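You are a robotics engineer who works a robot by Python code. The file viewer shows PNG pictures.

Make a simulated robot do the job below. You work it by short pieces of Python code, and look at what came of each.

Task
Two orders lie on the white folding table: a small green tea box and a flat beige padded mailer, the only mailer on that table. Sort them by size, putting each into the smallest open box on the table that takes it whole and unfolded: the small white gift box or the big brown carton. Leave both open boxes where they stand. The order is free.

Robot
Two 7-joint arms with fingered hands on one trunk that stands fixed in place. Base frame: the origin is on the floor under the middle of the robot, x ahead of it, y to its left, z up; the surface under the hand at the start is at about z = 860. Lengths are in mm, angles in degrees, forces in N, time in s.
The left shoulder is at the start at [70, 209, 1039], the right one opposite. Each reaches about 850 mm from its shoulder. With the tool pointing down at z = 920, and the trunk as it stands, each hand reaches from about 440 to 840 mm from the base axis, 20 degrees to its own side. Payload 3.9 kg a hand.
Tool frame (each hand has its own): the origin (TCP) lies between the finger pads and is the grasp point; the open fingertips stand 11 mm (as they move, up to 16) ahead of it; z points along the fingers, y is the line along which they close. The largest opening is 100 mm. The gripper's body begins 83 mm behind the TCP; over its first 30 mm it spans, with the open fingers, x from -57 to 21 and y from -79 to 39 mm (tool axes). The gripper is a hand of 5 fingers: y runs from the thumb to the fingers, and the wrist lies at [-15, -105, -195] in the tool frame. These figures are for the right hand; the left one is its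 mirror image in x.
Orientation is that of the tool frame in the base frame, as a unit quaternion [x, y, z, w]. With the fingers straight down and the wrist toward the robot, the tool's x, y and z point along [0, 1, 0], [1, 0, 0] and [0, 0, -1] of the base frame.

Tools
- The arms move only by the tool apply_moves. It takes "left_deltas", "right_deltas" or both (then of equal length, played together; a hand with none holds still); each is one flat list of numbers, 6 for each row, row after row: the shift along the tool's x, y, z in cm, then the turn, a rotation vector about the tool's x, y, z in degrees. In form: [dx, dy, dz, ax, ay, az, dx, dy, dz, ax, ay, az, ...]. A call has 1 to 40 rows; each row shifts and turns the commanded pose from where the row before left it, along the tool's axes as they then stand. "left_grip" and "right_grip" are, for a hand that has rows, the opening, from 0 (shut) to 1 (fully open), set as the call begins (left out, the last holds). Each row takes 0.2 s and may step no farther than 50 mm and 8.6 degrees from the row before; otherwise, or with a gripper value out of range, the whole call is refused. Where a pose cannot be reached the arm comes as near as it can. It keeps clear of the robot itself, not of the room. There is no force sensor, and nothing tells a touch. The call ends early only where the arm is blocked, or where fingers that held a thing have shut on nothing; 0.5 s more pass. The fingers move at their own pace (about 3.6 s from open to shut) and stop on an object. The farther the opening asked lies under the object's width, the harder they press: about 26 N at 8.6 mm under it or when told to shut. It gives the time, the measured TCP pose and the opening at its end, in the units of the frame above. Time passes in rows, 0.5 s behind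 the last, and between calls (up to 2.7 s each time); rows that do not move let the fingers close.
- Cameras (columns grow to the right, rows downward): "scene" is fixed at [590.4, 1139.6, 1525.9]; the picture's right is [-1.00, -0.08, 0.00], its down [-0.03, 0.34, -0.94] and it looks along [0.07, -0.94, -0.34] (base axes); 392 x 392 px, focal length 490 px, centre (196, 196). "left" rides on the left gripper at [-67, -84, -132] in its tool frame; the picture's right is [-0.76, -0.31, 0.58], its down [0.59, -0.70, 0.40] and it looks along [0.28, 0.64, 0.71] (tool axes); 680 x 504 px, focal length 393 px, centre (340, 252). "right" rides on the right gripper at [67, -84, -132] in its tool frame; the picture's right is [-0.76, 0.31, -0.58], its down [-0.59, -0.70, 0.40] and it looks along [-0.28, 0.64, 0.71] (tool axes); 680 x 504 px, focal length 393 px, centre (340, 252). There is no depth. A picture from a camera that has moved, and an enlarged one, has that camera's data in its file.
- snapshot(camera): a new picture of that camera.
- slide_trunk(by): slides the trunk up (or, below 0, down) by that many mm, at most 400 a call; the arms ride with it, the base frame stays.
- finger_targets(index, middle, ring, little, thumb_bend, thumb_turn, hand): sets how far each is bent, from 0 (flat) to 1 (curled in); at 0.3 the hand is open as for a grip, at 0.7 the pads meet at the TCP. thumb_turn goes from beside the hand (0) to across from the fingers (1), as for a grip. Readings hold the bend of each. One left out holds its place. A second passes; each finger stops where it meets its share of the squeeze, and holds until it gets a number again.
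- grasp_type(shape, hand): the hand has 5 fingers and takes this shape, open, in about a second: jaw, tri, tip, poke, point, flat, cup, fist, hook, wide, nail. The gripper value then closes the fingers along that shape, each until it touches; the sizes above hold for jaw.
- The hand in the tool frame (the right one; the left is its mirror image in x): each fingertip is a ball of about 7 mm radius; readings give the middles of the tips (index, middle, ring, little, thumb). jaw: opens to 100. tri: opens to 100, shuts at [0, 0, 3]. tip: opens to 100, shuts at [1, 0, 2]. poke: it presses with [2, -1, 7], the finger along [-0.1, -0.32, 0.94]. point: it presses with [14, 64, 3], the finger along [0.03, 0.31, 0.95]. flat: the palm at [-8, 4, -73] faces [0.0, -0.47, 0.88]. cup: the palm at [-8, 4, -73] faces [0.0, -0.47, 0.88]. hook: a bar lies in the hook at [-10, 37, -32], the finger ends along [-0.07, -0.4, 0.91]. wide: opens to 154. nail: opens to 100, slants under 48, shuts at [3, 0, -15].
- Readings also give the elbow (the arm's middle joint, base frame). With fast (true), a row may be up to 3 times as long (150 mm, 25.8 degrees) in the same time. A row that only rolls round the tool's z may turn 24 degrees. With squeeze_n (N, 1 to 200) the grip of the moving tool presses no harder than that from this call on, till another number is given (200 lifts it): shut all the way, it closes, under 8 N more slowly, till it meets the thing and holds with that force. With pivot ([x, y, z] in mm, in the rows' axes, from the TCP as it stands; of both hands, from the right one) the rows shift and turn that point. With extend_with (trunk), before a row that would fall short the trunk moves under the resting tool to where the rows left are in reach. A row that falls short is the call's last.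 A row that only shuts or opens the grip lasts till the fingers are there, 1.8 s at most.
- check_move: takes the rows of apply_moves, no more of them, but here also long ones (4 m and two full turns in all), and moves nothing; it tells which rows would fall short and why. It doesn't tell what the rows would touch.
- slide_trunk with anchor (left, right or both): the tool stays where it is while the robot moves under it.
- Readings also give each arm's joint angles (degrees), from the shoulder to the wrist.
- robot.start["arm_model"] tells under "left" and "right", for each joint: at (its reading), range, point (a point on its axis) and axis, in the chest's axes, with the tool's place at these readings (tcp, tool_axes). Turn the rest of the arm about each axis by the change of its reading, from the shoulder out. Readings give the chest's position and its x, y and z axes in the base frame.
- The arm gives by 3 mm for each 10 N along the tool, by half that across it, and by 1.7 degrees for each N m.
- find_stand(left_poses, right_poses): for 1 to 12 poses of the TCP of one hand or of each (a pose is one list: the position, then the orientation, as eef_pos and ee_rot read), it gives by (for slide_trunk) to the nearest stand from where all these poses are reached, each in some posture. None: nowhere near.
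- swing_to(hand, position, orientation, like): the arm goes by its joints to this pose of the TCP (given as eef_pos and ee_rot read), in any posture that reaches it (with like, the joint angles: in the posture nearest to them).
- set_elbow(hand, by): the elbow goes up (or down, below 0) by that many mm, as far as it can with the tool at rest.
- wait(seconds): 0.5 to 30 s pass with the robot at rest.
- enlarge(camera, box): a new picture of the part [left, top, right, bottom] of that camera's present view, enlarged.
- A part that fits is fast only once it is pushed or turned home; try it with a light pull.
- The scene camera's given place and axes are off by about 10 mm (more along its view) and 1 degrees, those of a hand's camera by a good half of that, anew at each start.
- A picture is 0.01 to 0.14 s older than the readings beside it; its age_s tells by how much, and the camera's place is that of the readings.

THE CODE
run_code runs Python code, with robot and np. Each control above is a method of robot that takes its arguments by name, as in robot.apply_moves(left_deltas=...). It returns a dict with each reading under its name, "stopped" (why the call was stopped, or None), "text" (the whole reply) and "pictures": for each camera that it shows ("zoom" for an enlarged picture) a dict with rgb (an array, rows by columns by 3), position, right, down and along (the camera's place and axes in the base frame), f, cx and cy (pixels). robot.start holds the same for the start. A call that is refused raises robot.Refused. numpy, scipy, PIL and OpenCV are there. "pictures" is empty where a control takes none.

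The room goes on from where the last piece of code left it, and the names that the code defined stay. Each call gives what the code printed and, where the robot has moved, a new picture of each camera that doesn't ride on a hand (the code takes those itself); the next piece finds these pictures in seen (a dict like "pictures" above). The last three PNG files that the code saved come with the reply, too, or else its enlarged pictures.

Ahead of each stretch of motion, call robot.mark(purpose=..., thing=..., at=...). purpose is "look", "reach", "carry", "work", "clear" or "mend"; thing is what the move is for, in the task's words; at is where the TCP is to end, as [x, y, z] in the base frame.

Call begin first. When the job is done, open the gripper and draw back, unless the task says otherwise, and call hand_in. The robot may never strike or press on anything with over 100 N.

Request:
begin()

```text
The code runs in /workdir/runs/start0.
time: 0.0
left_eef_pos: [448.4, 218.6, 1321.8]
left_ee_rot: [0.688, 0.726, 0.0, 0.0]
left_width: 99.9
left_shape: jaw
left_bend: [0.3, 0.3, 0.3, 0.3, 0.3, 0.98]
left_fingertips: [[-5.9, 55.5, 0.4], [10.6, 56.8, 3.9], [28.0, 58.4, -0.5], [43.3, 53.6, -21.2], [0.8, -58.3, 3.3]]
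left_joint angles: [169.6, 34.4, 56.9, 68.6, -16.2, -121.7, 70.3]
left_elbow: [132.4, 351.1, 1284.4]
right_eef_pos: [535.1, -153.8, 1350.1]
right_ee_rot: [0.688, 0.726, 0.001, 0.001]
right_width: 100.1
right_shape: jaw
right_bend: [0.3, 0.3, 0.3, 0.3, 0.3, 0.98]
right_fingertips: [[6.1, 55.8, 0.7], [-11.0, 57.2, 3.7], [-27.6, 56.7, 0.3], [-43.5, 53.7, -21.0], [-0.5, -57.9, 2.3]]
right_joint angles: [156.9, 3.8, 29.4, 26.3, 14.9, -118.9, 47.1]
right_elbow: [205.1, -213.0, 1294.7]
trunk travel left (down, up): [-680.0, 160.0]
chest position: [0.7, -0.7, 1039.3]
chest axes: [[1.0, 0.0, 0.0], [0.0, 1.0, 0.0], [0.0, 0.0, 1.0]]
at 0 s; pictures: scene
```

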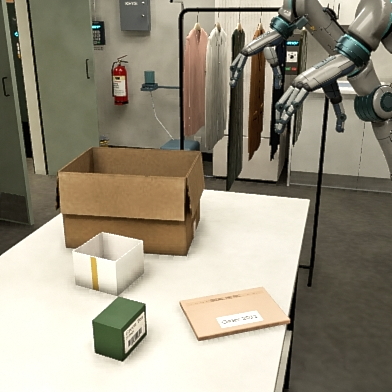

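```python
from PIL import Image
import json
S=robot.start
print(S.keys())
for k,v in S.items():
    if k not in('pictures','text'): print(k,v)
def info(p): return {k:v for k,v in p.items() if k!='rgb'}
print(info(S['pictures']['scene']))
L0=robot.snapshot(camera='left')['pictures']['left']
R0=robot.snapshot(camera='right')['pictures']['right']
print(info(L0),info(R0))
Image.fromarray(L0['rgb']).save('L0.png');Image.fromarray(R0['rgb']).save('R0.png')
Z=robot.enlarge(camera='scene',box=[20,120,320,392])['pictures']['zoom']
print(info(Z),Z['rgb'].shape)
Image.fromarray(Z['rgb']).save('Z.png')
```

```text
dict_keys(['stopped', 'text', 'time', 'left_eef_pos', 'left_ee_rot', 'left_width', 'left_shape', 'left_bend', 'left_fingertips', 'left_joint angles', 'left_elbow', 'right_eef_pos', 'right_ee_rot', 'right_width', 'right_shape', 'right_bend', 'right_fingertips', 'right_joint angles', 'right_elbow', 'trunk travel left (down, up)', 'chest position', 'chest axes', 'pictures', 'arm_model'])
stopped None
time 0.0
left_eef_pos [448.4, 218.6, 1321.8]
left_ee_rot [0.688, 0.726, 0.0, 0.0]
left_width 99.9
left_shape jaw
left_bend [0.3, 0.3, 0.3, 0.3, 0.3, 0.98]
left_fingertips [[-5.9, 55.5, 0.4], [10.6, 56.8, 3.9], [28.0, 58.4, -0.5], [43.3, 53.6, -21.2], [0.8, -58.3, 3.3]]
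left_joint angles [169.6, 34.4, 56.9, 68.6, -16.2, -121.7, 70.3]
left_elbow [132.4, 351.1, 1284.4]
right_eef_pos [535.1, -153.8, 1350.1]
right_ee_rot [0.688, 0.726, 0.001, 0.001]
right_width 100.1
right_shape jaw
right_bend [0.3, 0.3, 0.3, 0.3, 0.3, 0.98]
right_fingertips [[6.1, 55.8, 0.7], [-11.0, 57.2, 3.7], [-27.6, 56.7, 0.3], [-43.5, 53.7, -21.0], [-0.5, -57.9, 2.3]]
right_joint angles [156.9, 3.8, 29.4, 26.3, 14.9, -118.9, 47.1]
right_elbow [205.1, -213.0, 1294.7]
trunk travel left (down, up) [-680.0, 160.0]
chest position [0.7, -0.7, 1039.3]
chest axes [[1.0, 0.0, 0.0], [0.0, 1.0, 0.0], [0.0, 0.0, 1.0]]
arm_model {'left': {'at': [169.6, 34.42, 56.94, 68.55, -16.18, -121.69, 70.3], 'range': [[-66.0, 170.0], [-23.0, 147.0], [-147.0, 147.0], [2.0, 144.0], [-164.0, 164.0], [-164.0, 164.0], [-172.0, 172.0]], 'point': [[70.0, 139.5, 0.0], [70.0, 208.7, 0.0], [82.9, 257.6, 70.1], [131.4, 351.1, 244.7], [197.0, 327.1, 332.0], [342.1, 227.1, 478.3], [375.2, 228.9, 434.3]], 'axis': [[0.0, -1.0, 0.0], [-0.9836, 0.0, 0.1805], [-0.1489, -0.5653, -0.8114], [0.7687, 0.45, -0.4546], [-0.6335, 0.4368, -0.6387], [-0.9346, -0.3437, -0.0912], [-0.601, -0.0329, 0.7986]], 'slides': [False, False, False, False, False, False, False], 'tcp': [448.0, 217.8, 283.3], 'tool_axes': [[-0.0548, 0.9985, -0.0002], [0.9985, 0.0548, 0.0001], [0.0001, -0.0002, -1.0]]}, 'right': {'at': [156.86, 3.85, 29.43, 26.29, 14.85, -118.88, 47.1], 'range': [[-66.0, 170.0], [-23.0, 147.0], [-147.0, 147.0], [2.0, 144.0], [-164.0, 164.0], [-164.0, 164.0], [-172.0, 172.0]], 'point': [[70.0, -139.5, 0.0], [70.0, -208.7, 0.0], [103.9, -214.5, 79.3], [207.1, -213.5, 255.1], [267.4, -210.5, 349.2], [430.5, -174.5, 506.0], [463.6, -172.7, 462.1]], 'axis': [[0.0, -1.0, 0.0], [0.9195, 0.0, -0.393], [0.3922, -0.0671, 0.9175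], [-0.4289, 0.869, 0.2469], [0.7121, 0.1571, 0.6843], [0.8385, -0.5446, -0.0167], [0.6021, 0.033, -0.7978]], 'slides': [False, False, False, False, False, False, False], 'tcp': [535.0, -153.8, 311.2], 'tool_axes': [[-0.0545, 0.9985, 0.0002], [0.9985, 0.0545, 0.0014], [0.0014, 0.0003, -1.0]]}}
{'position': array([ 590.4, 1139.6, 1525.9]), 'right': array([-0.9969, -0.079 ,  0.    ]), 'down': array([-0.0268,  0.3385, -0.9406]), 'along': array([ 0.0744, -0.9376, -0.3395]), 'f': 490.3, 'cx': 196.0, 'cy': 196.0, 'age_s': 0.052}
{'position': array([ 367.3,  146.1, 1452.6]), 'right': array([-0.2663, -0.7728, -0.5761]), 'down': array([-0.7343,  0.5498, -0.398 ]), 'along': array([ 0.6243,  0.3171, -0.7139]), 'f': 392.8, 'cx': 340.0, 'cy': 252.0, 'age_s': 0.042} {'position': array([ 447.7,  -92.6, 1481.6]), 'right': array([ 0.3465, -0.7402,  0.5763]), 'down': array([-0.6695, -0.6253, -0.4008]), 'along': array([ 0.6571, -0.2469, -0.7122]), 'f': 392.8, 'cx': 340.0, 'cy': 252.0, 'age_s': 0.043}
{'position': array([ 590.4, 1139.6, 1525.9]), 'right': array([-0.9969, -0.079 ,  0.    ]), 'down': array([-0.0268,  0.3385, -0.9406]), 'along': array([ 0.0744, -0.9376, -0.3395]), 'f': 640.7, 'cx': 230.0, 'cy': 135.9, 'age_s': 0.052} (392, 392, 3)
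at 0 s; pictures: L0.png, R0.png, Z.png
```

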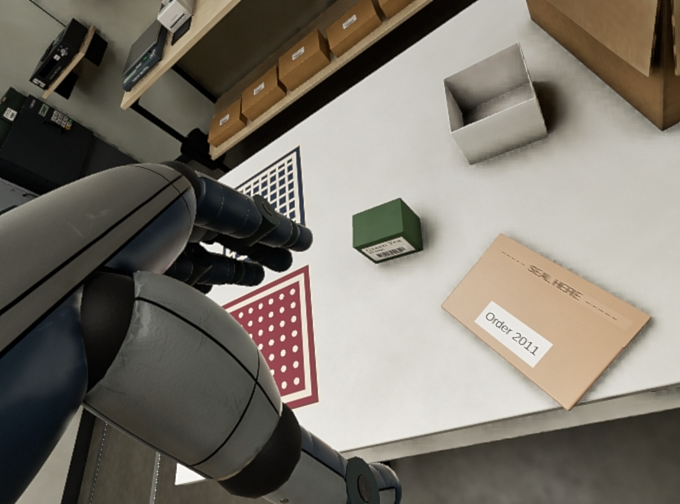

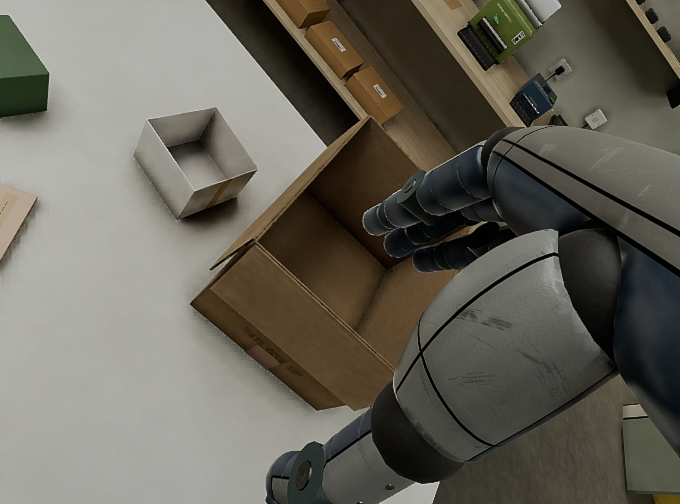

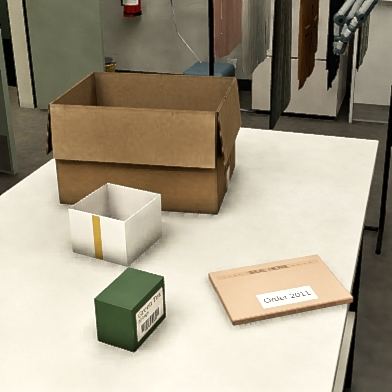

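```python
import cv2
def zoom(cam,box,name,scale=2):
    p=robot.enlarge(camera=cam,box=box)['pictures']['zoom']
    p=dict(p)
    if scale!=1:
        p['rgb']=cv2.resize(p['rgb'],None,fx=scale,fy=scale,interpolation=cv2.INTER_CUBIC)
        p['f']*=scale;p['cx']*=scale;p['cy']*=scale
    Image.fromarray(p['rgb']).save(name+'.png'); print(name,p['rgb'].shape,p['f'],p['cx'],p['cy'])
    return p
Za=zoom('scene',[170,250,300,380],'Za')
Zb=zoom('scene',[45,225,185,365],'Zb')
Zc=zoom('scene',[45,125,215,295],'Zc')
```

```text
Za (784, 784, 3) 2957.0 156.8 -325.6
Zb (784, 784, 3) 2745.8 845.6 -162.4
Zc (784, 784, 3) 2261.2 696.4 327.4
at 0 s; pictures: Za.png, Zb.png, Zc.png
```

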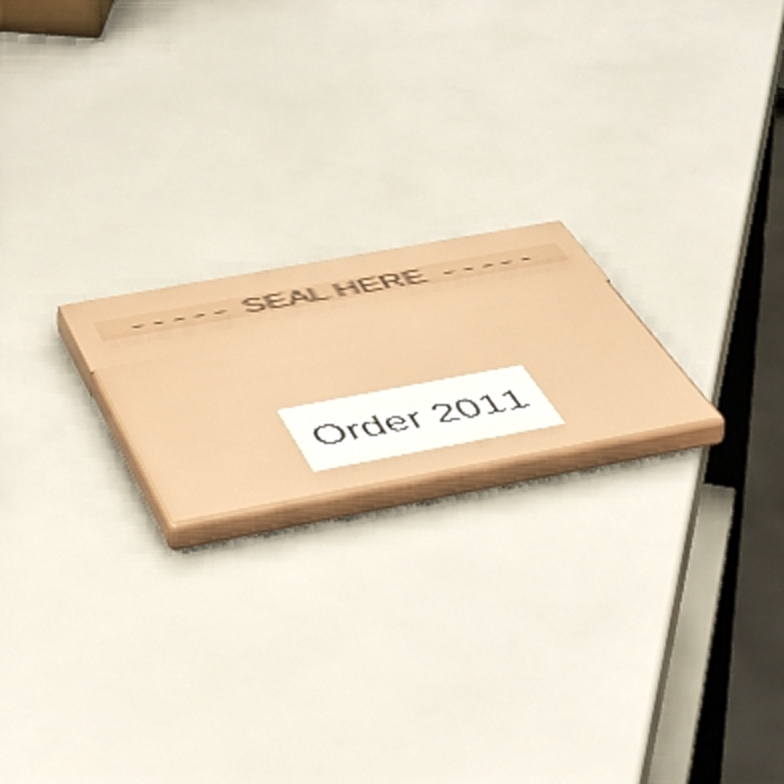

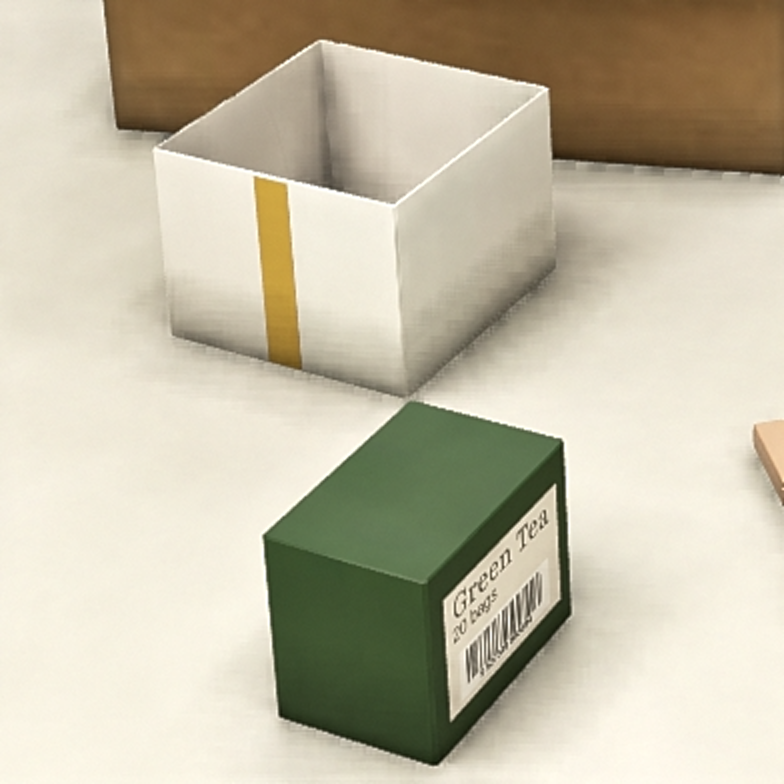

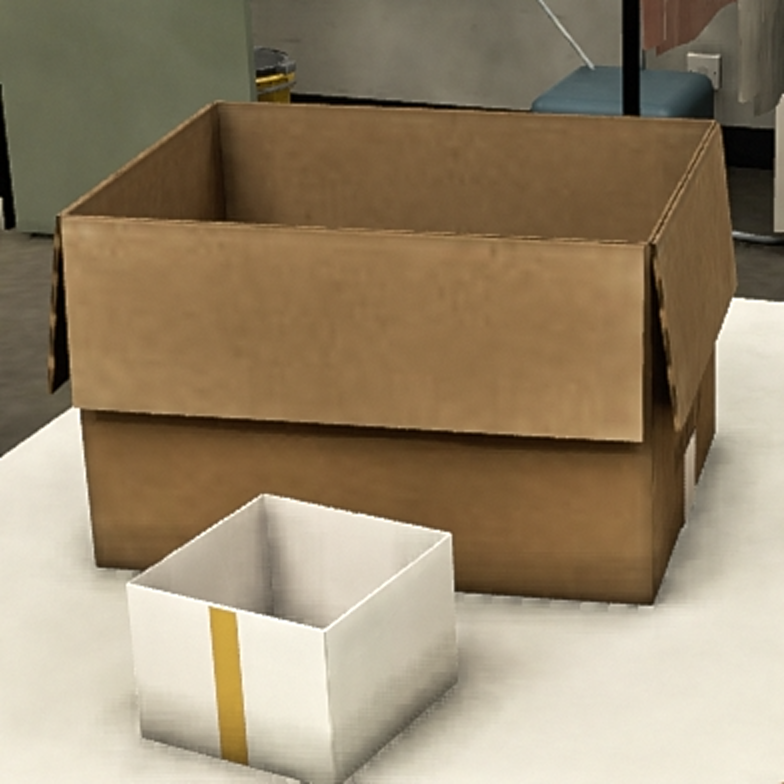

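```python
La=zoom('left',[420,220,680,420],'La',1.5)
Lb=zoom('left',[330,185,450,275],'Lb',1.5)
Lc=zoom('left',[410,35,590,170],'Lc',1.5)
```

```text
La (756, 1020, 3) 1484.6999999999998 -265.20000000000005 120.89999999999999
Lb (756, 1020, 3) 3299.25 90.0 562.8
Lc (756, 1020, 3) 2199.45 -385.95000000000005 1215.15
at 0 s; pictures: La.png, Lb.png, Lc.png
```

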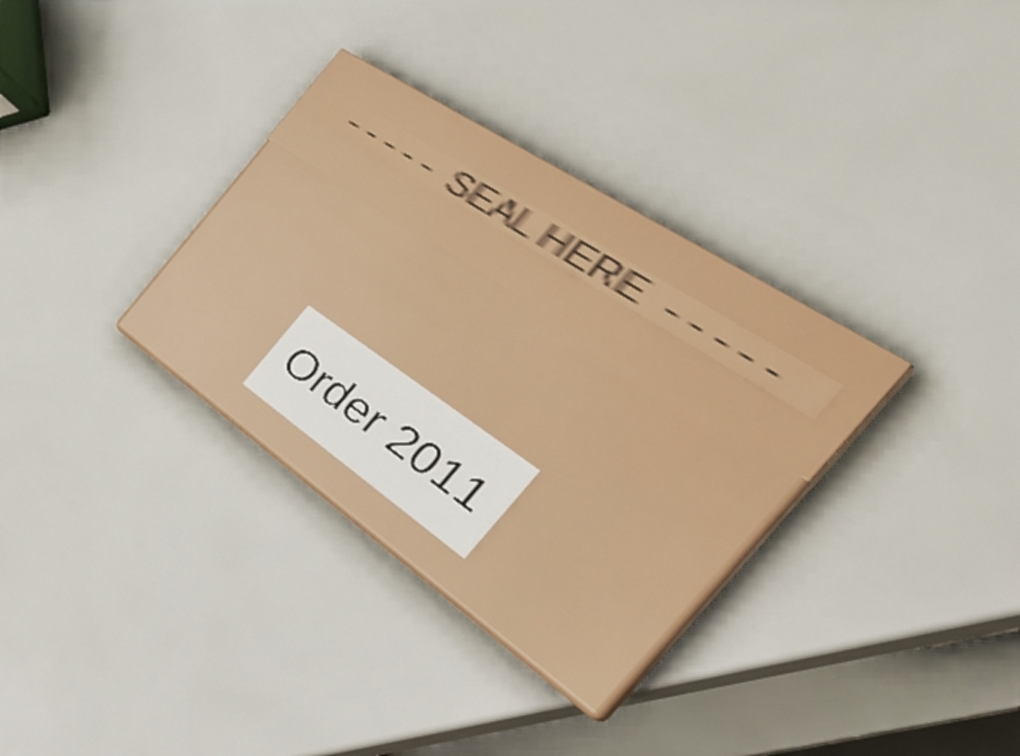

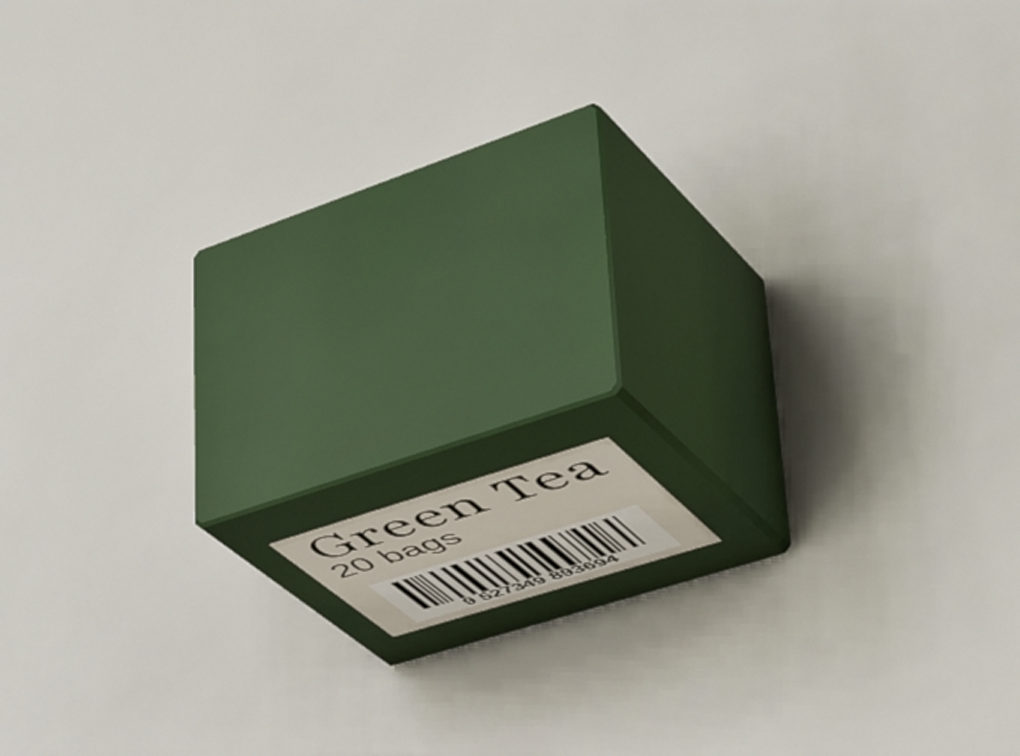

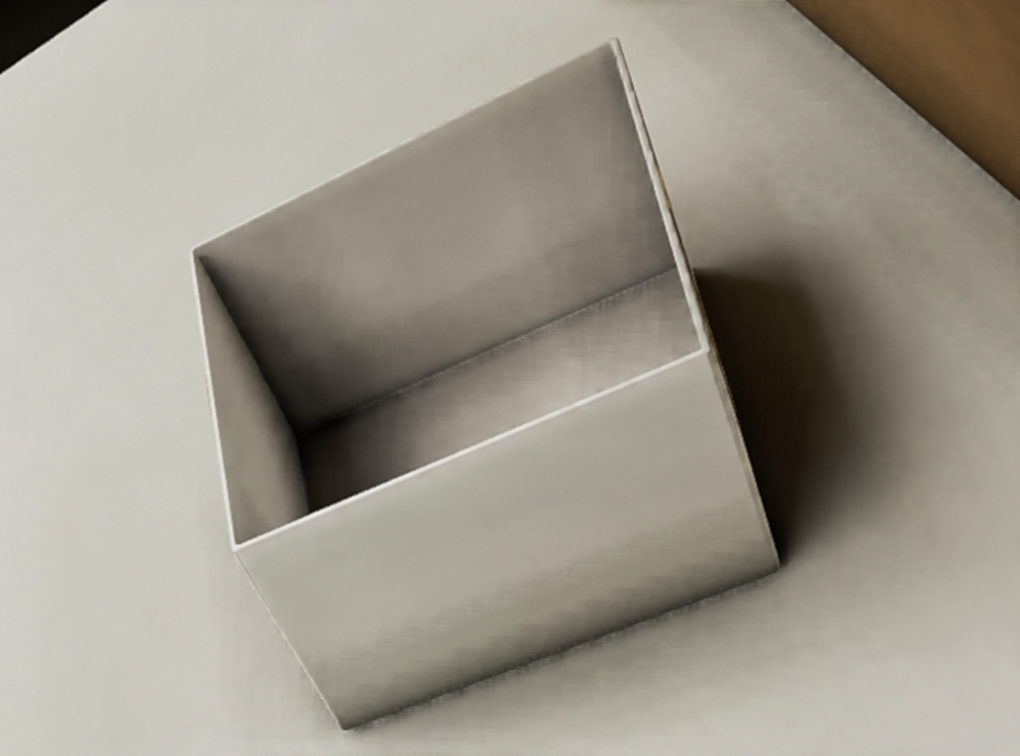

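```python
Ra=zoom('right',[110,95,290,230],'Ra',1.5)
Rb=zoom('right',[120,100,540,420],'Rb',1.5)
Rc=zoom('right',[0,0,360,270],'Rc',1.5)
def ray(p,uv):
    d=p['along']+p['right']*(uv[0]-p['cx'])/p['f']+p['down']*(uv[1]-p['cy'])/p['f']
    return np.array(p['position'],float),d/np.linalg.norm(d)
def onz(p,uv,z):
    o,d=ray(p,uv);return o+d*(z-o[2])/d[2]
def tri(*obs):
    A=np.zeros((3,3));b=np.zeros(3)
    rs=[ray(p,uv) for p,uv in obs]
    for o,d in rs:
        M=np.eye(3)-np.outer(d,d);A+=M;b+=M@o
    x=np.linalg.solve(A,b)
    return x.round(1),[round(float(np.linalg.norm(np.cross(x-o,d))),1) for o,d in rs]
def proj(p,X):
    v=np.array(X,float)-p['position'];z=v@p['along']
    return np.array([p['cx']+p['f']*(v@p['right'])/z,p['cy']+p['f']*(v@p['down'])/z]).T
np.set_printoptions(suppress=True,precision=2,linewidth=150)
print('mailer')
for a,b in [((58,307),(343,49)),((559,222),(911,364)),((722,415),(600,712)),((170,526),(119,324))]:
    print(tri((Za,a),(La,b)))
print('tea')
for a,b in [((264,537),(197,252)),((412,401),(596,103)),((563,439),(620,387)),((428,584),(198,524)),((438,765),(392,664)),((572,615),(790,549))]:
    print(tri((Zb,a),(Lb,b)))
print('gift')
for a,b in [((154,149),(193,250)),((321,40),(617,38)),((549,88),(708,349)),((396,206),(235,549)),((406,396),(344,729)),((555,266),(779,567))]:
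    print(tri((Zb,a),(Lc,b)))
```

```text
Ra (756, 1020, 3) 2199.45 1294.0500000000002 879.1500000000001
Rb (756, 1020, 3) 927.9000000000001 533.7 359.1
Rc (756, 1020, 3) 1099.8000000000002 952.0500000000001 705.5999999999999
mailer
(array([706. , 129.2, 889.5]), [4.8, 4.8])
(array([504.7,  52. , 893.3]), [4.7, 4.7])
(array([452.2, 185.2, 892.7]), [3.1, 3.1])
(array([651.7, 264. , 887.7]), [4.0, 4.0])
tea
(array([862.7, 318.5, 953.9]), [2.9, 2.9])
(array([829.2, 227. , 955.1]), [3.8, 3.8])
(array([765.5, 249.4, 955.2]), [4.1, 4.1])
(array([798. , 341.5, 954.1]), [2.6, 2.6])
(array([798.1, 340.6, 876.7]), [3.1, 3.1])
(array([765. , 249.7, 877.1]), [3.4, 3.4])
gift
(array([985.3,  55.7, 971.6]), [4.9, 4.9])
(array([939.7, -64.2, 972.4]), [6.0, 6.0])
(array([818.2, -17.4, 973.6]), [5.6, 5.6])
(array([863.7, 102. , 972.6]), [4.6, 4.6])
(array([864. , 102.1, 878.8]), [5.0, 5.0])
(array([818.5, -17.5, 879.8]), [5.5, 5.5])
at 0 s; pictures: Ra.png, Rb.png, Rc.png
```

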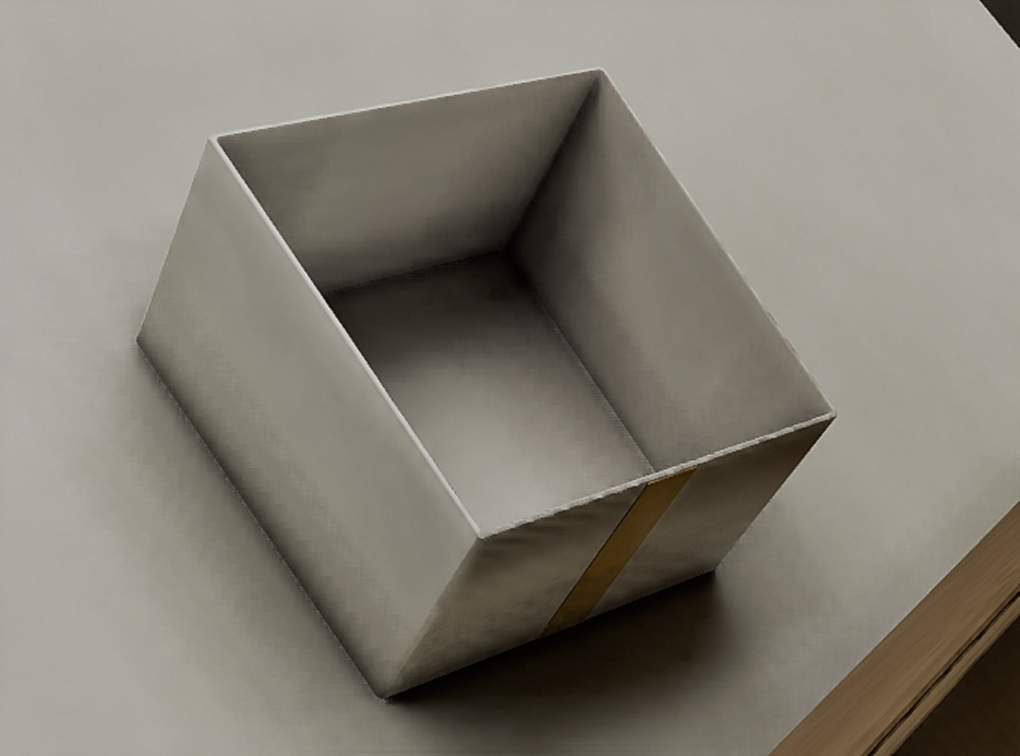

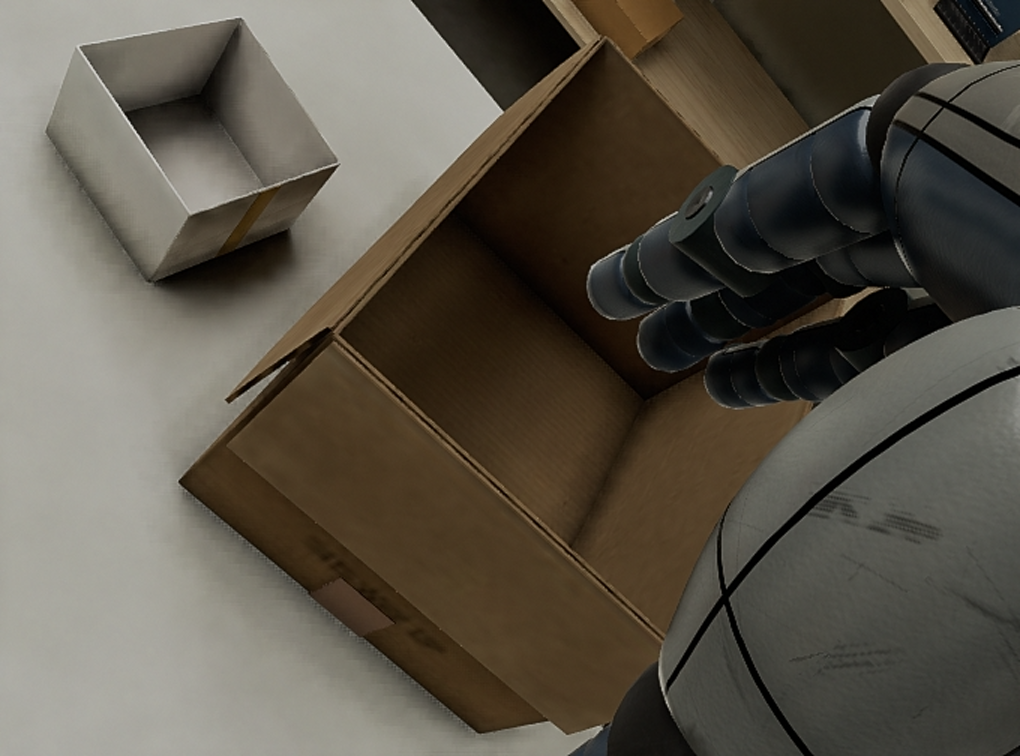

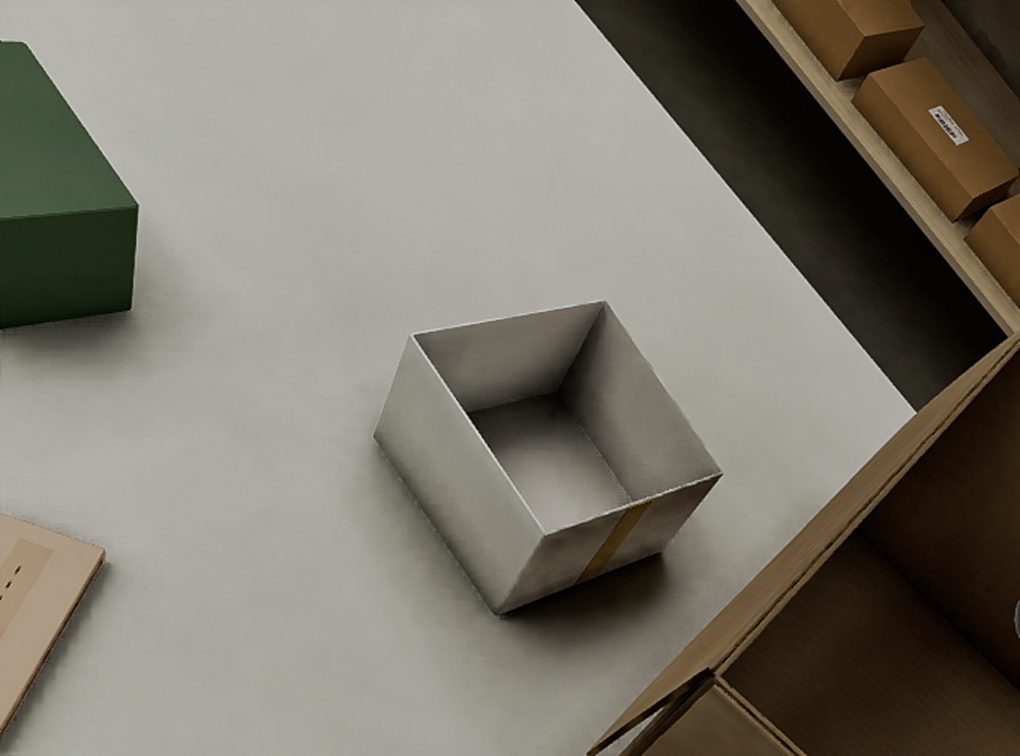

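```python
from scipy.spatial.transform import Rotation as Rot
def pose(r,h): return np.array(r[h+'_eef_pos'],float),Rot.from_quat(r[h+'_ee_rot']).as_matrix()
def tips(r,h):
    p,R=pose(r,h);return p+np.array(r[h+'_fingertips'])@R.T
def draw(p,pts,name,rad=None):
    im=np.ascontiguousarray(p['rgb']).copy()
    for X in pts:
        u=proj(p,X);z=(X-p['position'])@p['along']
        cv2.circle(im,(int(round(u[0])),int(round(u[1]))),int(p['f']*rad/z) if rad else 3,(255,0,0),1)
    Image.fromarray(im).save(name+'.png')
Zh=zoom('scene',[220,55,310,145],'Zh',2.5)
draw(Zh,list(tips(S,'left'))+list(tips(S,'right')),'Zh',7)
print(proj(Zh,tips(S,'left')),proj(Zh,tips(S,'right')))
Lh=zoom('left',[180,190,340,310],'Lh',1.5);draw(Lh,tips(S,'left'),'Lh',7);print(proj(Lh,tips(S,'left')))
Rh=zoom('right',[340,170,500,290],'Rh',1.5);draw(Rh,tips(S,'right'),'Rh',7);print(proj(Rh,tips(S,'right')))
```

```text
Zh (980, 980, 3) 5339.0 -261.25 1535.25
[[ 652.18  856.84]
 [ 656.42  898.07]
 [ 662.5   895.85]
 [ 712.11  793.33]
 [1318.5   885.57]] [[166.9  399.6 ]
 [157.11 402.28]
 [156.28 378.53]
 [168.02 281.27]
 [644.72 405.58]]
Lh (756, 1020, 3) 2474.3999999999996 1014.0 390.59999999999997
[[ 833.99  267.57]
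 [ 712.16  392.8 ]
 [ 527.    478.71]
 [ 219.04  536.36]
 [1331.09 1797.24]]
Rh (756, 1020, 3) 2474.3999999999996 6.0 516.5999999999999
[[ 153.36  392.2 ]
 [ 286.16  518.76]
 [ 452.63  621.73]
 [ 773.56  665.59]
 [-352.66 1923.08]]
at 0 s; pictures: Zh.png, Lh.png, Rh.png
```

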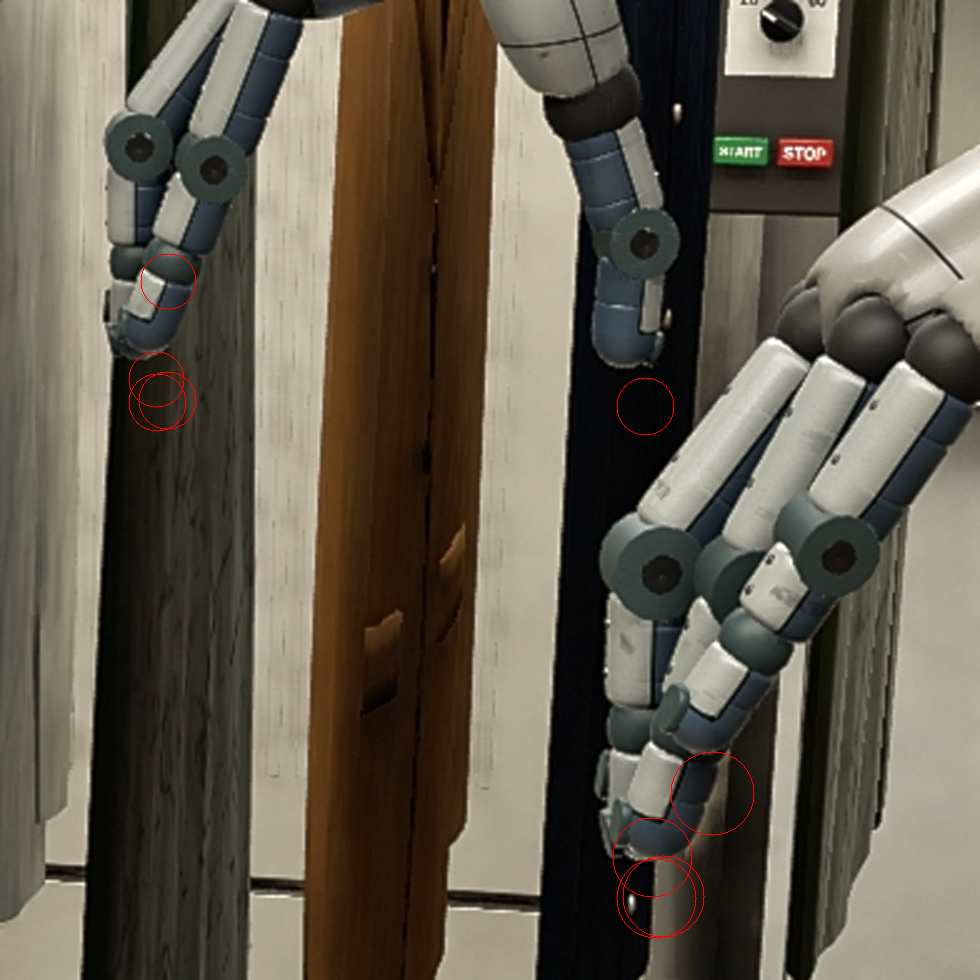

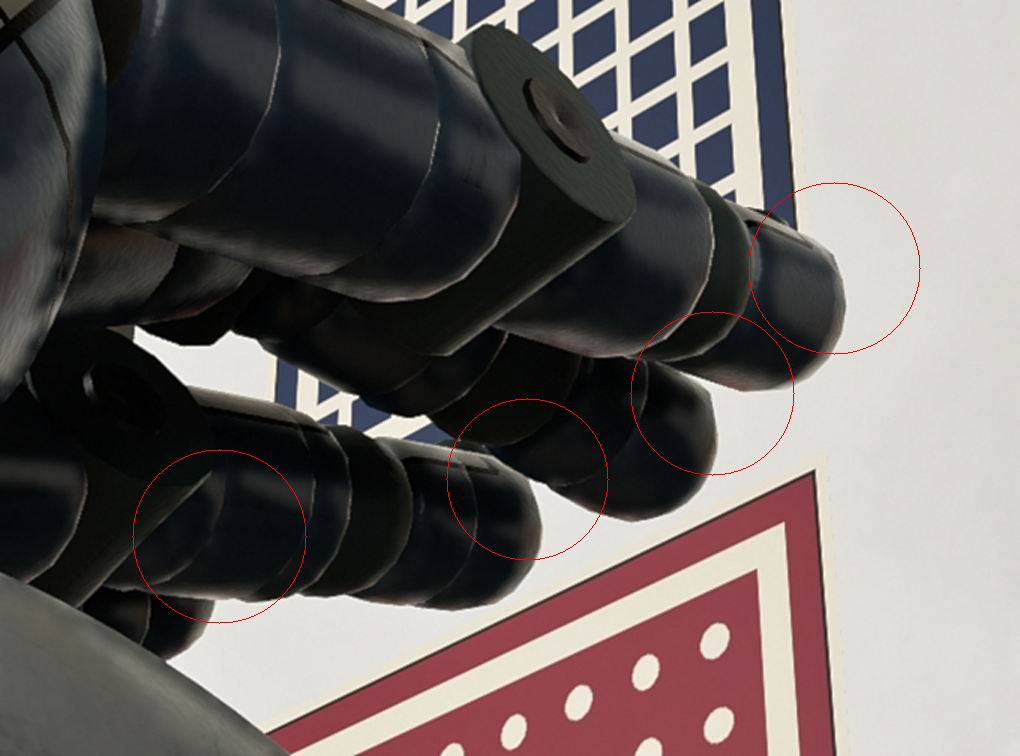

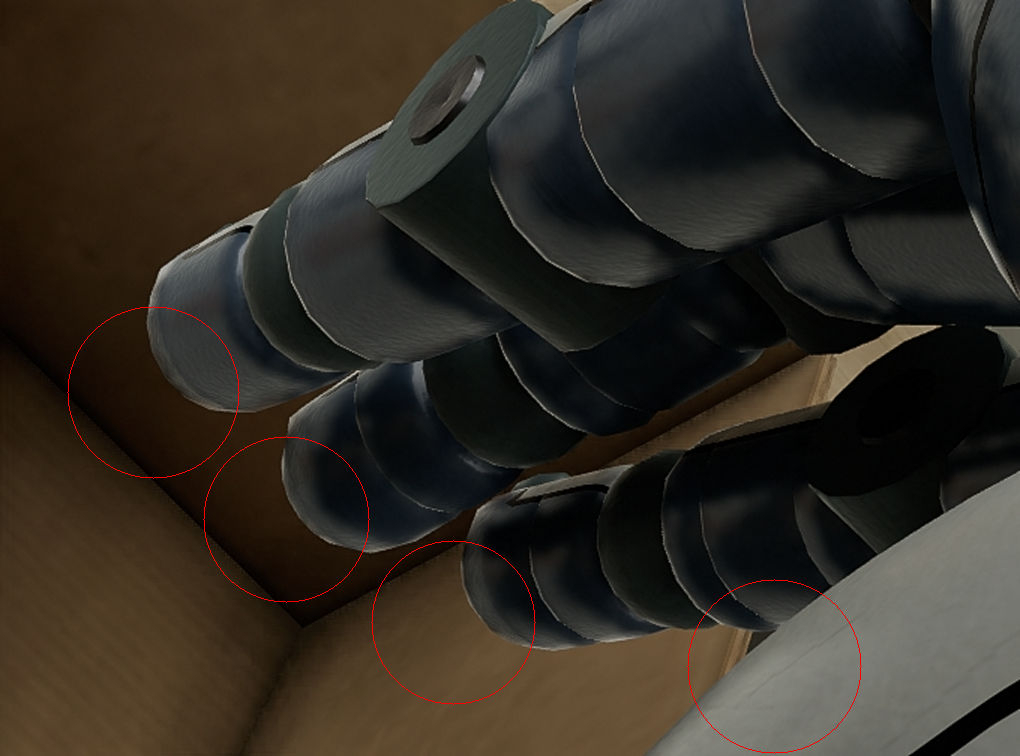

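```python
from scipy.optimize import least_squares
def corr(p,e):
    B=np.array([p['right'],p['down'],p['along']]).T
    B2=B@Rot.from_rotvec(np.radians(e[3:6])).as_matrix()
    q=dict(p);q['position']=np.array(p['position'])+B@e[:3];q['right'],q['down'],q['along']=B2.T
    return q
def corner(o,zt,s):
    cx,cy,th,a,b,h=o;t=np.radians(th)
    u=np.array([np.cos(t),np.sin(t)]);v=np.array([-u[1],u[0]])
    xy=np.array([cx,cy])+s[0]*a/2*u+s[1]*b/2*v
    return np.array([*xy,zt+s[2]*h])
names=['mail','tea','gift','cart']
x0=np.r_[np.zeros(18),865,[578,157,21,215,144,12],[813,284,-20,68,98,78],[902,19,-21,130,128,93],[850,-270,0,350,300,220]]
OBS=[]
def add(c,p,n,lst):
    for s,uv in lst: OBS.append((c,p,n,s,uv))
add(0,Za,'mail',[((1,-1,1),(58,307)),((-1,-1,1),(559,222)),((-1,1,1),(724,414)),((1,1,1),(169,526)),((1,1,0),(171,552)),((-1,1,0),(724,442))])
add(1,La,'mail',[((1,-1,1),(343,48)),((-1,-1,1),(912,364)),((-1,1,1),(600,718)),((1,1,1),(116,324))])
add(0,Zb,'tea',[((1,1,1),(263,537)),((1,-1,1),(412,400)),((-1,-1,1),(564,439)),((-1,1,1),(428,584)),((-1,1,0),(438,766)),((-1,-1,0),(573,615)),((1,1,0),(279,717))])
add(1,Lb,'tea',[((1,1,1),(194,252)),((1,-1,1),(596,101)),((-1,-1,1),(620,387)),((-1,1,1),(195,525)),((-1,1,0),(392,666)),((-1,-1,0),(792,551)),((1,-1,0),(765,281))])
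add(2,Rc,'tea',[((1,1,1),(24,41)),((1,-1,1),(138,205)),((1,-1,0),(132,310))])
add(2,Rc,'mail',[((1,-1,1),(105,549))])
add(0,Zb,'gift',[((1,1,1),(154,149)),((1,-1,1),(321,40)),((-1,-1,1),(549,88)),((-1,1,1),(396,206)),((-1,1,0),(406,396)),((-1,-1,0),(555,266)),((1,1,0),(172,335))])
add(1,Lc,'gift',[((1,1,1),(192,249)),((1,-1,1),(618,37)),((-1,-1,1),(709,350)),((-1,1,1),(234,550)),((-1,1,0),(344,729)),((-1,-1,0),(779,567))])
add(2,Ra,'gift',[((1,1,1),(603,68)),((1,-1,1),(837,415)),((-1,-1,1),(481,540)),((-1,1,1),(210,137)),((-1,1,0),(137,342)),((-1,-1,0),(383,700)),((1,-1,0),(716,571))])
add(0,Zc,'cart',[((1,1,1),(62,213)),((1,-1,1),(217,101)),((-1,-1,1),(715,119)),((-1,1,1),(651,243)),((-1,1,0),(653,604)),((1,1,0),(96,567))])
add(2,Rb,'cart',[((1,1,1),(603,36)),((-1,1,1),(333,332)),((-1,1,0),(179,482)),((-1,-1,0),(479,733))])
add(1,L0,'cart',[((-1,1,0),(662,130))])
FO=[(0,Zh,tips(S,'right')[4],(622,338)),(0,Zh,tips(S,'right')[0],(152,327)),(0,Zh,tips(S,'left')[2],(660,821)),(0,Zh,tips(S,'left')[3],(704,714)),
    (1,Lh,tips(S,'left')[0],(758,305)),(1,Lh,tips(S,'left')[1],(634,438)),(1,Lh,tips(S,'left')[2],(460,528)),
    (2,Rh,tips(S,'right')[0],(235,325)),(2,Rh,tips(S,'right')[1],(366,468)),(2,Rh,tips(S,'right')[2],(545,568))]
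def res(x):
    E=x[:18].reshape(3,6);zt=x[18];O=dict(zip(names,x[19:].reshape(-1,6)))
    r=list((E/np.array([[7,7,12,.7,.7,.7],[4,4,6,.4,.4,.4],[4,4,6,.4,.4,.4]])).ravel())+[(zt-860)/10]
    for c,p,n,s,uv in OBS:
        r+=list((proj(corr(p,E[c]),corner(O[n],zt,s))-uv)/p['f']/(0.002 if n=='cart' else 0.001))
    for c,p,X,uv in FO:
        r+=list((proj(corr(p,E[c]),X)-uv)/p['f']*np.linalg.norm(X-p['position'])/1.2)
    return np.array(r)
def solve(x0):
    global E,ZT,O,X
    f=least_squares(res,x0,loss='soft_l1');X=f.x
    sd=np.sqrt(np.diag(np.linalg.inv(f.jac.T@f.jac)))
    E=X[:18].reshape(3,6);ZT=X[18];O=dict(zip(names,X[19:].reshape(-1,6)))
    print(E,ZT,sd[18]);[print(n,O[n],s) for n,s in zip(names,sd[19:].reshape(-1,6))];print('rms',np.sqrt(np.mean(f.fun**2)),np.abs(f.fun).max())
solve(x0)
for n in names: print(n,[corner(O[n],ZT,s).round(0) for s in[(1,1,1),(1,-1,1),(-1,-1,1),(-1,-1,1),(-1,1,1)]])
print('edge')
for uv in [(350,755),(560,707),(640,690),(1019,612)]: print(onz(corr(La,E[1]),uv,ZT))
for uv in [(640,783),(700,470),(781,20)]: print(onz(corr(Za,E[0]),uv,ZT))
sc=corr(S['pictures']['scene'],E[0])
for uv in [(309,199),(205,191),(0,258),(58,213)]: print(onz(sc,uv,ZT))
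```

```text
[[-6.91  0.62 -2.45 -0.73  0.46  0.19]
 [ 5.51 -4.56  2.12 -0.34  0.03  0.21]
 [-5.02  3.83 11.03 -0.28 -0.07 -0.48]] 860.4843217294531 2.856899254833775
mail [579.29 155.09  21.4  219.6  148.36  10.87] [1.34 1.17 0.22 1.28 0.89 0.84]
tea [817.48 283.01 -20.    68.86  99.08  80.13] [2.28 1.79 0.29 0.65 0.68 0.68]
gift [904.78  14.55 -20.98 129.63 130.1   96.1 ] [2.41 1.46 0.24 0.86 0.74 0.69]
cart [ 887.24 -278.01   -4.3   365.38  277.95  241.01] [2.53 2.39 0.29 2.93 2.41 1.69]
rms 0.5146688941338684 1.8382895295060144
mail [array([654., 264., 871.]), array([709., 126., 871.]), array([504.,  46., 871.]), array([504.,  46., 871.]), array([450., 184., 871.])]
tea [array([867., 318., 941.]), array([833., 225., 941.]), array([768., 248., 941.]), array([768., 248., 941.]), array([802., 341., 941.])]
gift [array([989.,  52., 957.]), array([942., -69., 957.]), array([821., -23., 957.]), array([821., -23., 957.]), array([868.,  98., 957.])]
cart [array([1080., -153., 1101.]), array([1059., -430., 1101.]), array([ 695., -403., 1101.]), array([ 695., -403., 1101.]), array([ 715., -126., 1101.])]
edge
[472.04 263.73 860.48]
[459.11 193.86 860.48]
[454.24 169.55 860.48]
[433.2   67.89 860.48]
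[496.61 371.51 860.48]
[460.62 202.36 860.48]
[ 384.33 -168.09  860.48]
[ 291.58 -623.37  860.48]
[ 690.58 -684.81  860.48]
[1251.56  -78.11  860.48]
[1197.2  -421.51  860.48]
at 0 s; pictures: none, as the robot has not moved
```

```python
AM=S['arm_model']
def fk(h,q,cz=1039.3,full=False):
    m=AM[h];R=np.eye(3);t=np.zeros(3);pts=[]
    for i in range(7):
        p=np.array(m['point'][i]);a=np.array(m['axis'][i]);a=a/np.linalg.norm(a)
        pts.append(R@p+t)
        Ri=Rot.from_rotvec(a*np.radians(q[i]-m['at'][i])).as_matrix()
        t=t+R@(p-Ri@p);R=R@Ri
    c=np.array([0,0,cz])
    P=R@np.array(m['tcp'])+t+c;RR=R@np.array(m['tool_axes']).T
    return (P,RR,np.array(pts)+c) if full else (P,RR)
for h in['left','right']:
    q=np.array(AM[h]['at'])
    P,R,pts=fk(h,q,full=True);print(h,P,R.T@(pts[5]-P),R.T@(pts[6]-P),R.T@np.array(AM[h]['axis'][6]))
    for e in[2,5,10,15,20,25,30,40,60,90,120,144]:
        q[3]=e;P,R,pts=fk(h,q,full=True);print(e,np.linalg.norm(pts[5]-pts[1]).round(1),end='; ')
    a=np.array(AM[h]['axis']);print('\n',[np.degrees(np.arccos(a[i]@a[i+1])).round(1) for i in range(6)])
def ori(az,tilt,roll=0):
    R0=np.array([[0,1,0],[1,0,0],[0,0,-1.]]).T
    return Rot.from_euler('z',az,degrees=True).as_matrix()@Rot.from_euler('y',-tilt,degrees=True).as_matrix()@R0@Rot.from_euler('z',roll,degrees=True).as_matrix()
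def quat(R): return Rot.from_matrix(R).as_quat().tolist()
def PZ(p,R): return [float(v) for v in p]+quat(R)
for t in[20,30,40,50,60]:
    for p in([885,22,925],[895,18,925]):
        r=robot.find_stand(left_poses=[PZ(p,ori(-21,t))]);print(t,p,r['text'][:200])
```

```text
left [ 448.   217.8 1322.6] [  15.05 -105.21 -195.01] [  15.04  -72.07 -151.01] [-0.  -0.6 -0.8]
2 626.0; 5 627.0; 10 627.8; 15 627.4; 20 625.9; 25 623.1; 30 619.2; 40 607.8; 60 571.5; 90 485.1; 120 366.3; 144 253.9; 
 [np.float64(90.0), np.float64(90.0), np.float64(90.0), np.float64(90.0), np.float64(60.0), np.float64(60.0)]
right [ 535.  -153.8 1350.5] [ -14.93 -105.2  -194.95] [ -14.95  -72.11 -151.01] [-0.   0.6  0.8]
2 626.0; 5 627.0; 10 627.8; 15 627.4; 20 625.9; 25 623.1; 30 619.2; 40 607.8; 60 571.4; 90 485.1; 120 366.3; 144 253.8; 
 [np.float64(90.0), np.float64(90.0), np.float64(90.0), np.float64(90.0), np.float64(60.0), np.float64(60.0)]
20 [885, 22, 925] by: None
20 [895, 18, 925] by: None
30 [885, 22, 925] by: None
30 [895, 18, 925] by: None
40 [885, 22, 925] by: None
40 [895, 18, 925] by: None
50 [885, 22, 925] by: None
50 [895, 18, 925] by: None
60 [885, 22, 925] by: None
60 [895, 18, 925] by: None
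at 0 s; pictures: scene
```

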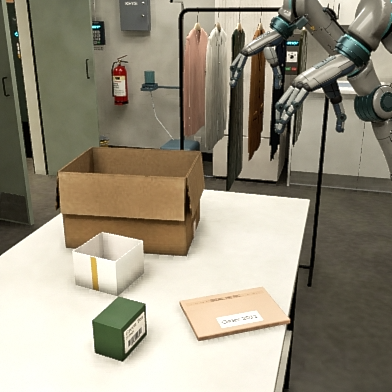

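```python
import time
SH={'left':np.array([70,208.7]),'right':np.array([70,-208.7])}
t0=time.time()
for t in[0,20,30,40,50,60,75]:
  for z in [960]:
    lo,hi=680,860;by=None
    for k in range(6):
        d=(lo+hi)/2
        p=[*(SH['left']+d*np.array([np.cos(np.radians(-13)),np.sin(np.radians(-13))])),z]
        r=robot.find_stand(left_poses=[PZ(p,ori(-13,t))])
        if r['by'] is None: hi=d
        else: lo=d;by=r['by']
    print(t,z,round(lo),by,'wrist',round(lo-221.5*np.sin(np.radians(28.3+t))),round(time.time()-t0))
```

```text
0 960 700 100.0 wrist 595 1
20 960 759 100.0 wrist 593 1
30 960 781 0.0 wrist 593 2
40 960 801 0.0 wrist 595 2
50 960 812 0.0 wrist 595 3
60 960 815 -100.0 wrist 594 4
75 960 809 -100.0 wrist 594 4
at 0 s; pictures: scene
```

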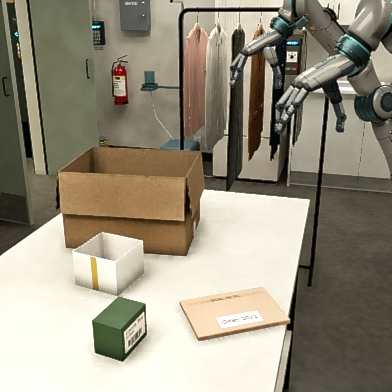

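```python
def row(p0,R0,p1,R1):
    return list(R0.T@(np.array(p1,float)-p0)/10)+list(np.degrees(Rot.from_matrix(R0.T@R1).as_rotvec()))
def rows_of(p0,R0,W):
    out=[]
    for p,R in W:
        out+=row(p0,R0,p,R);p0,R0=np.array(p,float),R
    return [float(v) for v in out]
pl,Rl=pose(S,'left')
def at(h,d,az,z): return np.array([*(SH[h]+d*np.array([np.cos(np.radians(az)),np.sin(np.radians(az))])),z])
for t in [30,45,60]:
  for d in [800,815,830,840,850]:
    r=robot.check_move(left_deltas=rows_of(pl,Rl,[(at('left',720,0,1050),ori(-13,t)),(at('left',d,-13,960),ori(-13,t))]))
    print(t,d,r['text'])
print(r.keys())
```

```text
30 800 every row is in reach
left fingertips at the last pose, as now bent (base frame): [[894.0, 12.0, 988.0], [902.0, 28.0, 985.0], [905.0, 44.0, 989.0], [894.0, 62.0, 1005.0], [802.0, 39.0, 929.0]]
30 815 every row is in reach
left fingertips at the last pose, as now bent (base frame): [[909.0, 8.0, 988.0], [917.0, 24.0, 985.0], [919.0, 41.0, 989.0], [909.0, 59.0, 1005.0], [817.0, 36.0, 929.0]]
30 830 left hand would fall short: row 2 (row 2: the arm is stretched; short by 27.0 mm and 0.0 degrees; no clear posture reaches the last pose from here; with extend_with the robot looks for a place from which the rows are in reach)
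left fingertips at the last pose, as now bent (base frame): [[924.0, 5.0, 988.0], [931.0, 21.0, 985.0], [934.0, 38.0, 989.0], [924.0, 55.0, 1005.0], [831.0, 33.0, 928.0]]
30 840 left hand would fall short: row 2 (row 2: the arm is stretched; short by 44.0 mm and 0.0 degrees; no clear posture reaches the last pose from here; with extend_with the robot looks for a place from which the rows are in reach)
left fingertips at the last pose, as now bent (base frame): [[933.0, 3.0, 988.0], [941.0, 19.0, 985.0], [944.0, 35.0, 989.0], [933.0, 53.0, 1005.0], [841.0, 30.0, 929.0]]
30 850 left hand would fall short: row 2 (row 2: the arm is stretched; short by 64.0 mm and 0.0 degrees; no clear posture reaches the last pose from here; with extend_with the robot looks for a place from which the rows are in reach)
left fingertips at the last pose, as now bent (base frame): [[943.0, 1.0, 988.0], [951.0, 16.0, 985.0], [953.0, 33.0, 989.0], [943.0, 51.0, 1005.0], [851.0, 28.0, 929.0]]
45 800 every row is in reach
left fingertips at the last pose, as now bent (base frame): [[886.0, 14.0, 999.0], [894.0, 29.0, 998.0], [896.0, 46.0, 1001.0], [882.0, 65.0, 1013.0], [812.0, 37.0, 917.0]]
45 815 every row is in reach
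left fingertips at the last pose, as now bent (base frame): [[901.0, 10.0, 999.0], [909.0, 26.0, 998.0], [910.0, 43.0, 1001.0], [896.0, 62.0, 1013.0], [826.0, 34.0, 917.0]]
45 830 every row is in reach
left fingertips at the last pose, as now bent (base frame): [[915.0, 7.0, 999.0], [923.0, 23.0, 998.0], [925.0, 40.0, 1001.0], [911.0, 58.0, 1013.0], [841.0, 30.0, 917.0]]
45 840 every row is in reach
left fingertips at the last pose, as now bent (base frame): [[925.0, 5.0, 999.0], [933.0, 20.0, 998.0], [935.0, 38.0, 1001.0], [921.0, 56.0, 1013.0], [850.0, 28.0, 917.0]]
45 850 left hand would fall short: row 2 (row 2: the arm is stretched; short by 17.0 mm and 0.0 degrees; no clear posture reaches the last pose from here; with extend_with the robot looks for a place from which the rows are in reach)
left fingertips at the last pose, as now bent (base frame): [[935.0, 3.0, 999.0], [943.0, 18.0, 998.0], [944.0, 35.0, 1001.0], [930.0, 54.0, 1013.0], [860.0, 26.0, 917.0]]
60 800 left hand would fall short: row 2 (row 2: joint 3, 5 at its end (1 is at the shoulder); short by 106.0 mm and 1.0 degrees; another posture of the arm reaches the last pose; with extend_with the robot looks for a place from which the rows are in reach)
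left fingertips at the last pose, as now bent (base frame): [[875.0, 16.0, 1008.0], [883.0, 32.0, 1008.0], [884.0, 49.0, 1010.0], [868.0, 68.0, 1017.0], [824.0, 34.0, 908.0]]
60 815 left hand would fall short: row 2 (row 2: joint 3, 5 at its end (1 is at the shoulder); short by 110.0 mm and 1.0 degrees; another posture of the arm reaches the last pose; with extend_with the robot looks for a place from which the rows are in reach)
left fingertips at the last pose, as now bent (base frame): [[889.0, 13.0, 1008.0], [898.0, 29.0, 1008.0], [899.0, 46.0, 1010.0], [882.0, 65.0, 1017.0], [838.0, 31.0, 908.0]]
60 830 left hand would fall short: row 2 (row 2: joint 3, 5 at its end (1 is at the shoulder); short by 103.0 mm and 1.0 degrees; another posture of the arm reaches the last pose; with extend_with the robot looks for a place from which the rows are in reach)
left fingertips at the last pose, as now bent (base frame): [[904.0, 10.0, 1008.0], [912.0, 25.0, 1008.0], [913.0, 42.0, 1010.0], [897.0, 62.0, 1017.0], [853.0, 28.0, 908.0]]
60 840 left hand would fall short: row 2 (row 2: joint 3, 5 at its end (1 is at the shoulder); short by 105.0 mm and 1.0 degrees; another posture of the arm reaches the last pose; with extend_with the robot looks for a place from which the rows are in reach)
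left fingertips at the last pose, as now bent (base frame): [[914.0, 7.0, 1008.0], [922.0, 23.0, 1008.0], [923.0, 40.0, 1010.0], [907.0, 59.0, 1017.0], [863.0, 25.0, 908.0]]
60 850 left hand would fall short: row 2 (row 2: joint 3, 5 at its end (1 is at the shoulder); short by 108.0 mm and 1.0 degrees; the last pose is in reach with the trunk moved by -50.0 mm; with extend_with the robot looks for a place from which the rows are in reach)
left fingertips at the last pose, as now bent (base frame): [[924.0, 5.0, 1008.0], [932.0, 21.0, 1008.0], [933.0, 38.0, 1010.0], [916.0, 57.0, 1017.0], [872.0, 23.0, 908.0]]
dict_keys(['stopped', 'text', 'left hand would fall short', 'left fingertips at the last pose, as now bent (base frame)', 'pictures'])
at 0 s; pictures: scene
```

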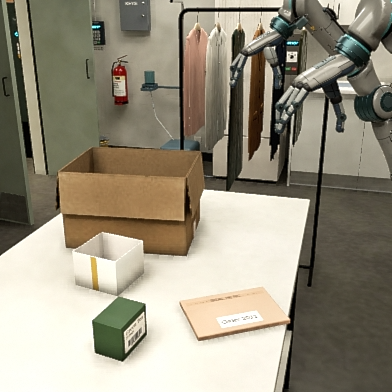

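```python
Zw=zoom('scene',[222,0,392,170],'Zw',2.5)
Ze=zoom('scene',[200,180,392,392],'Ze',2.5)
Le=zoom('left',[300,300,680,504],'Le',1.5)
```

```text
Zw (980, 980, 3) 2826.5 -150.0 1130.0
Ze (980, 980, 3) 2266.5 74.0 74.0
Le (756, 1020, 3) 1054.1999999999998 107.39999999999999 79.65
at 0 s; pictures: Zw.png, Ze.png, Le.png
```

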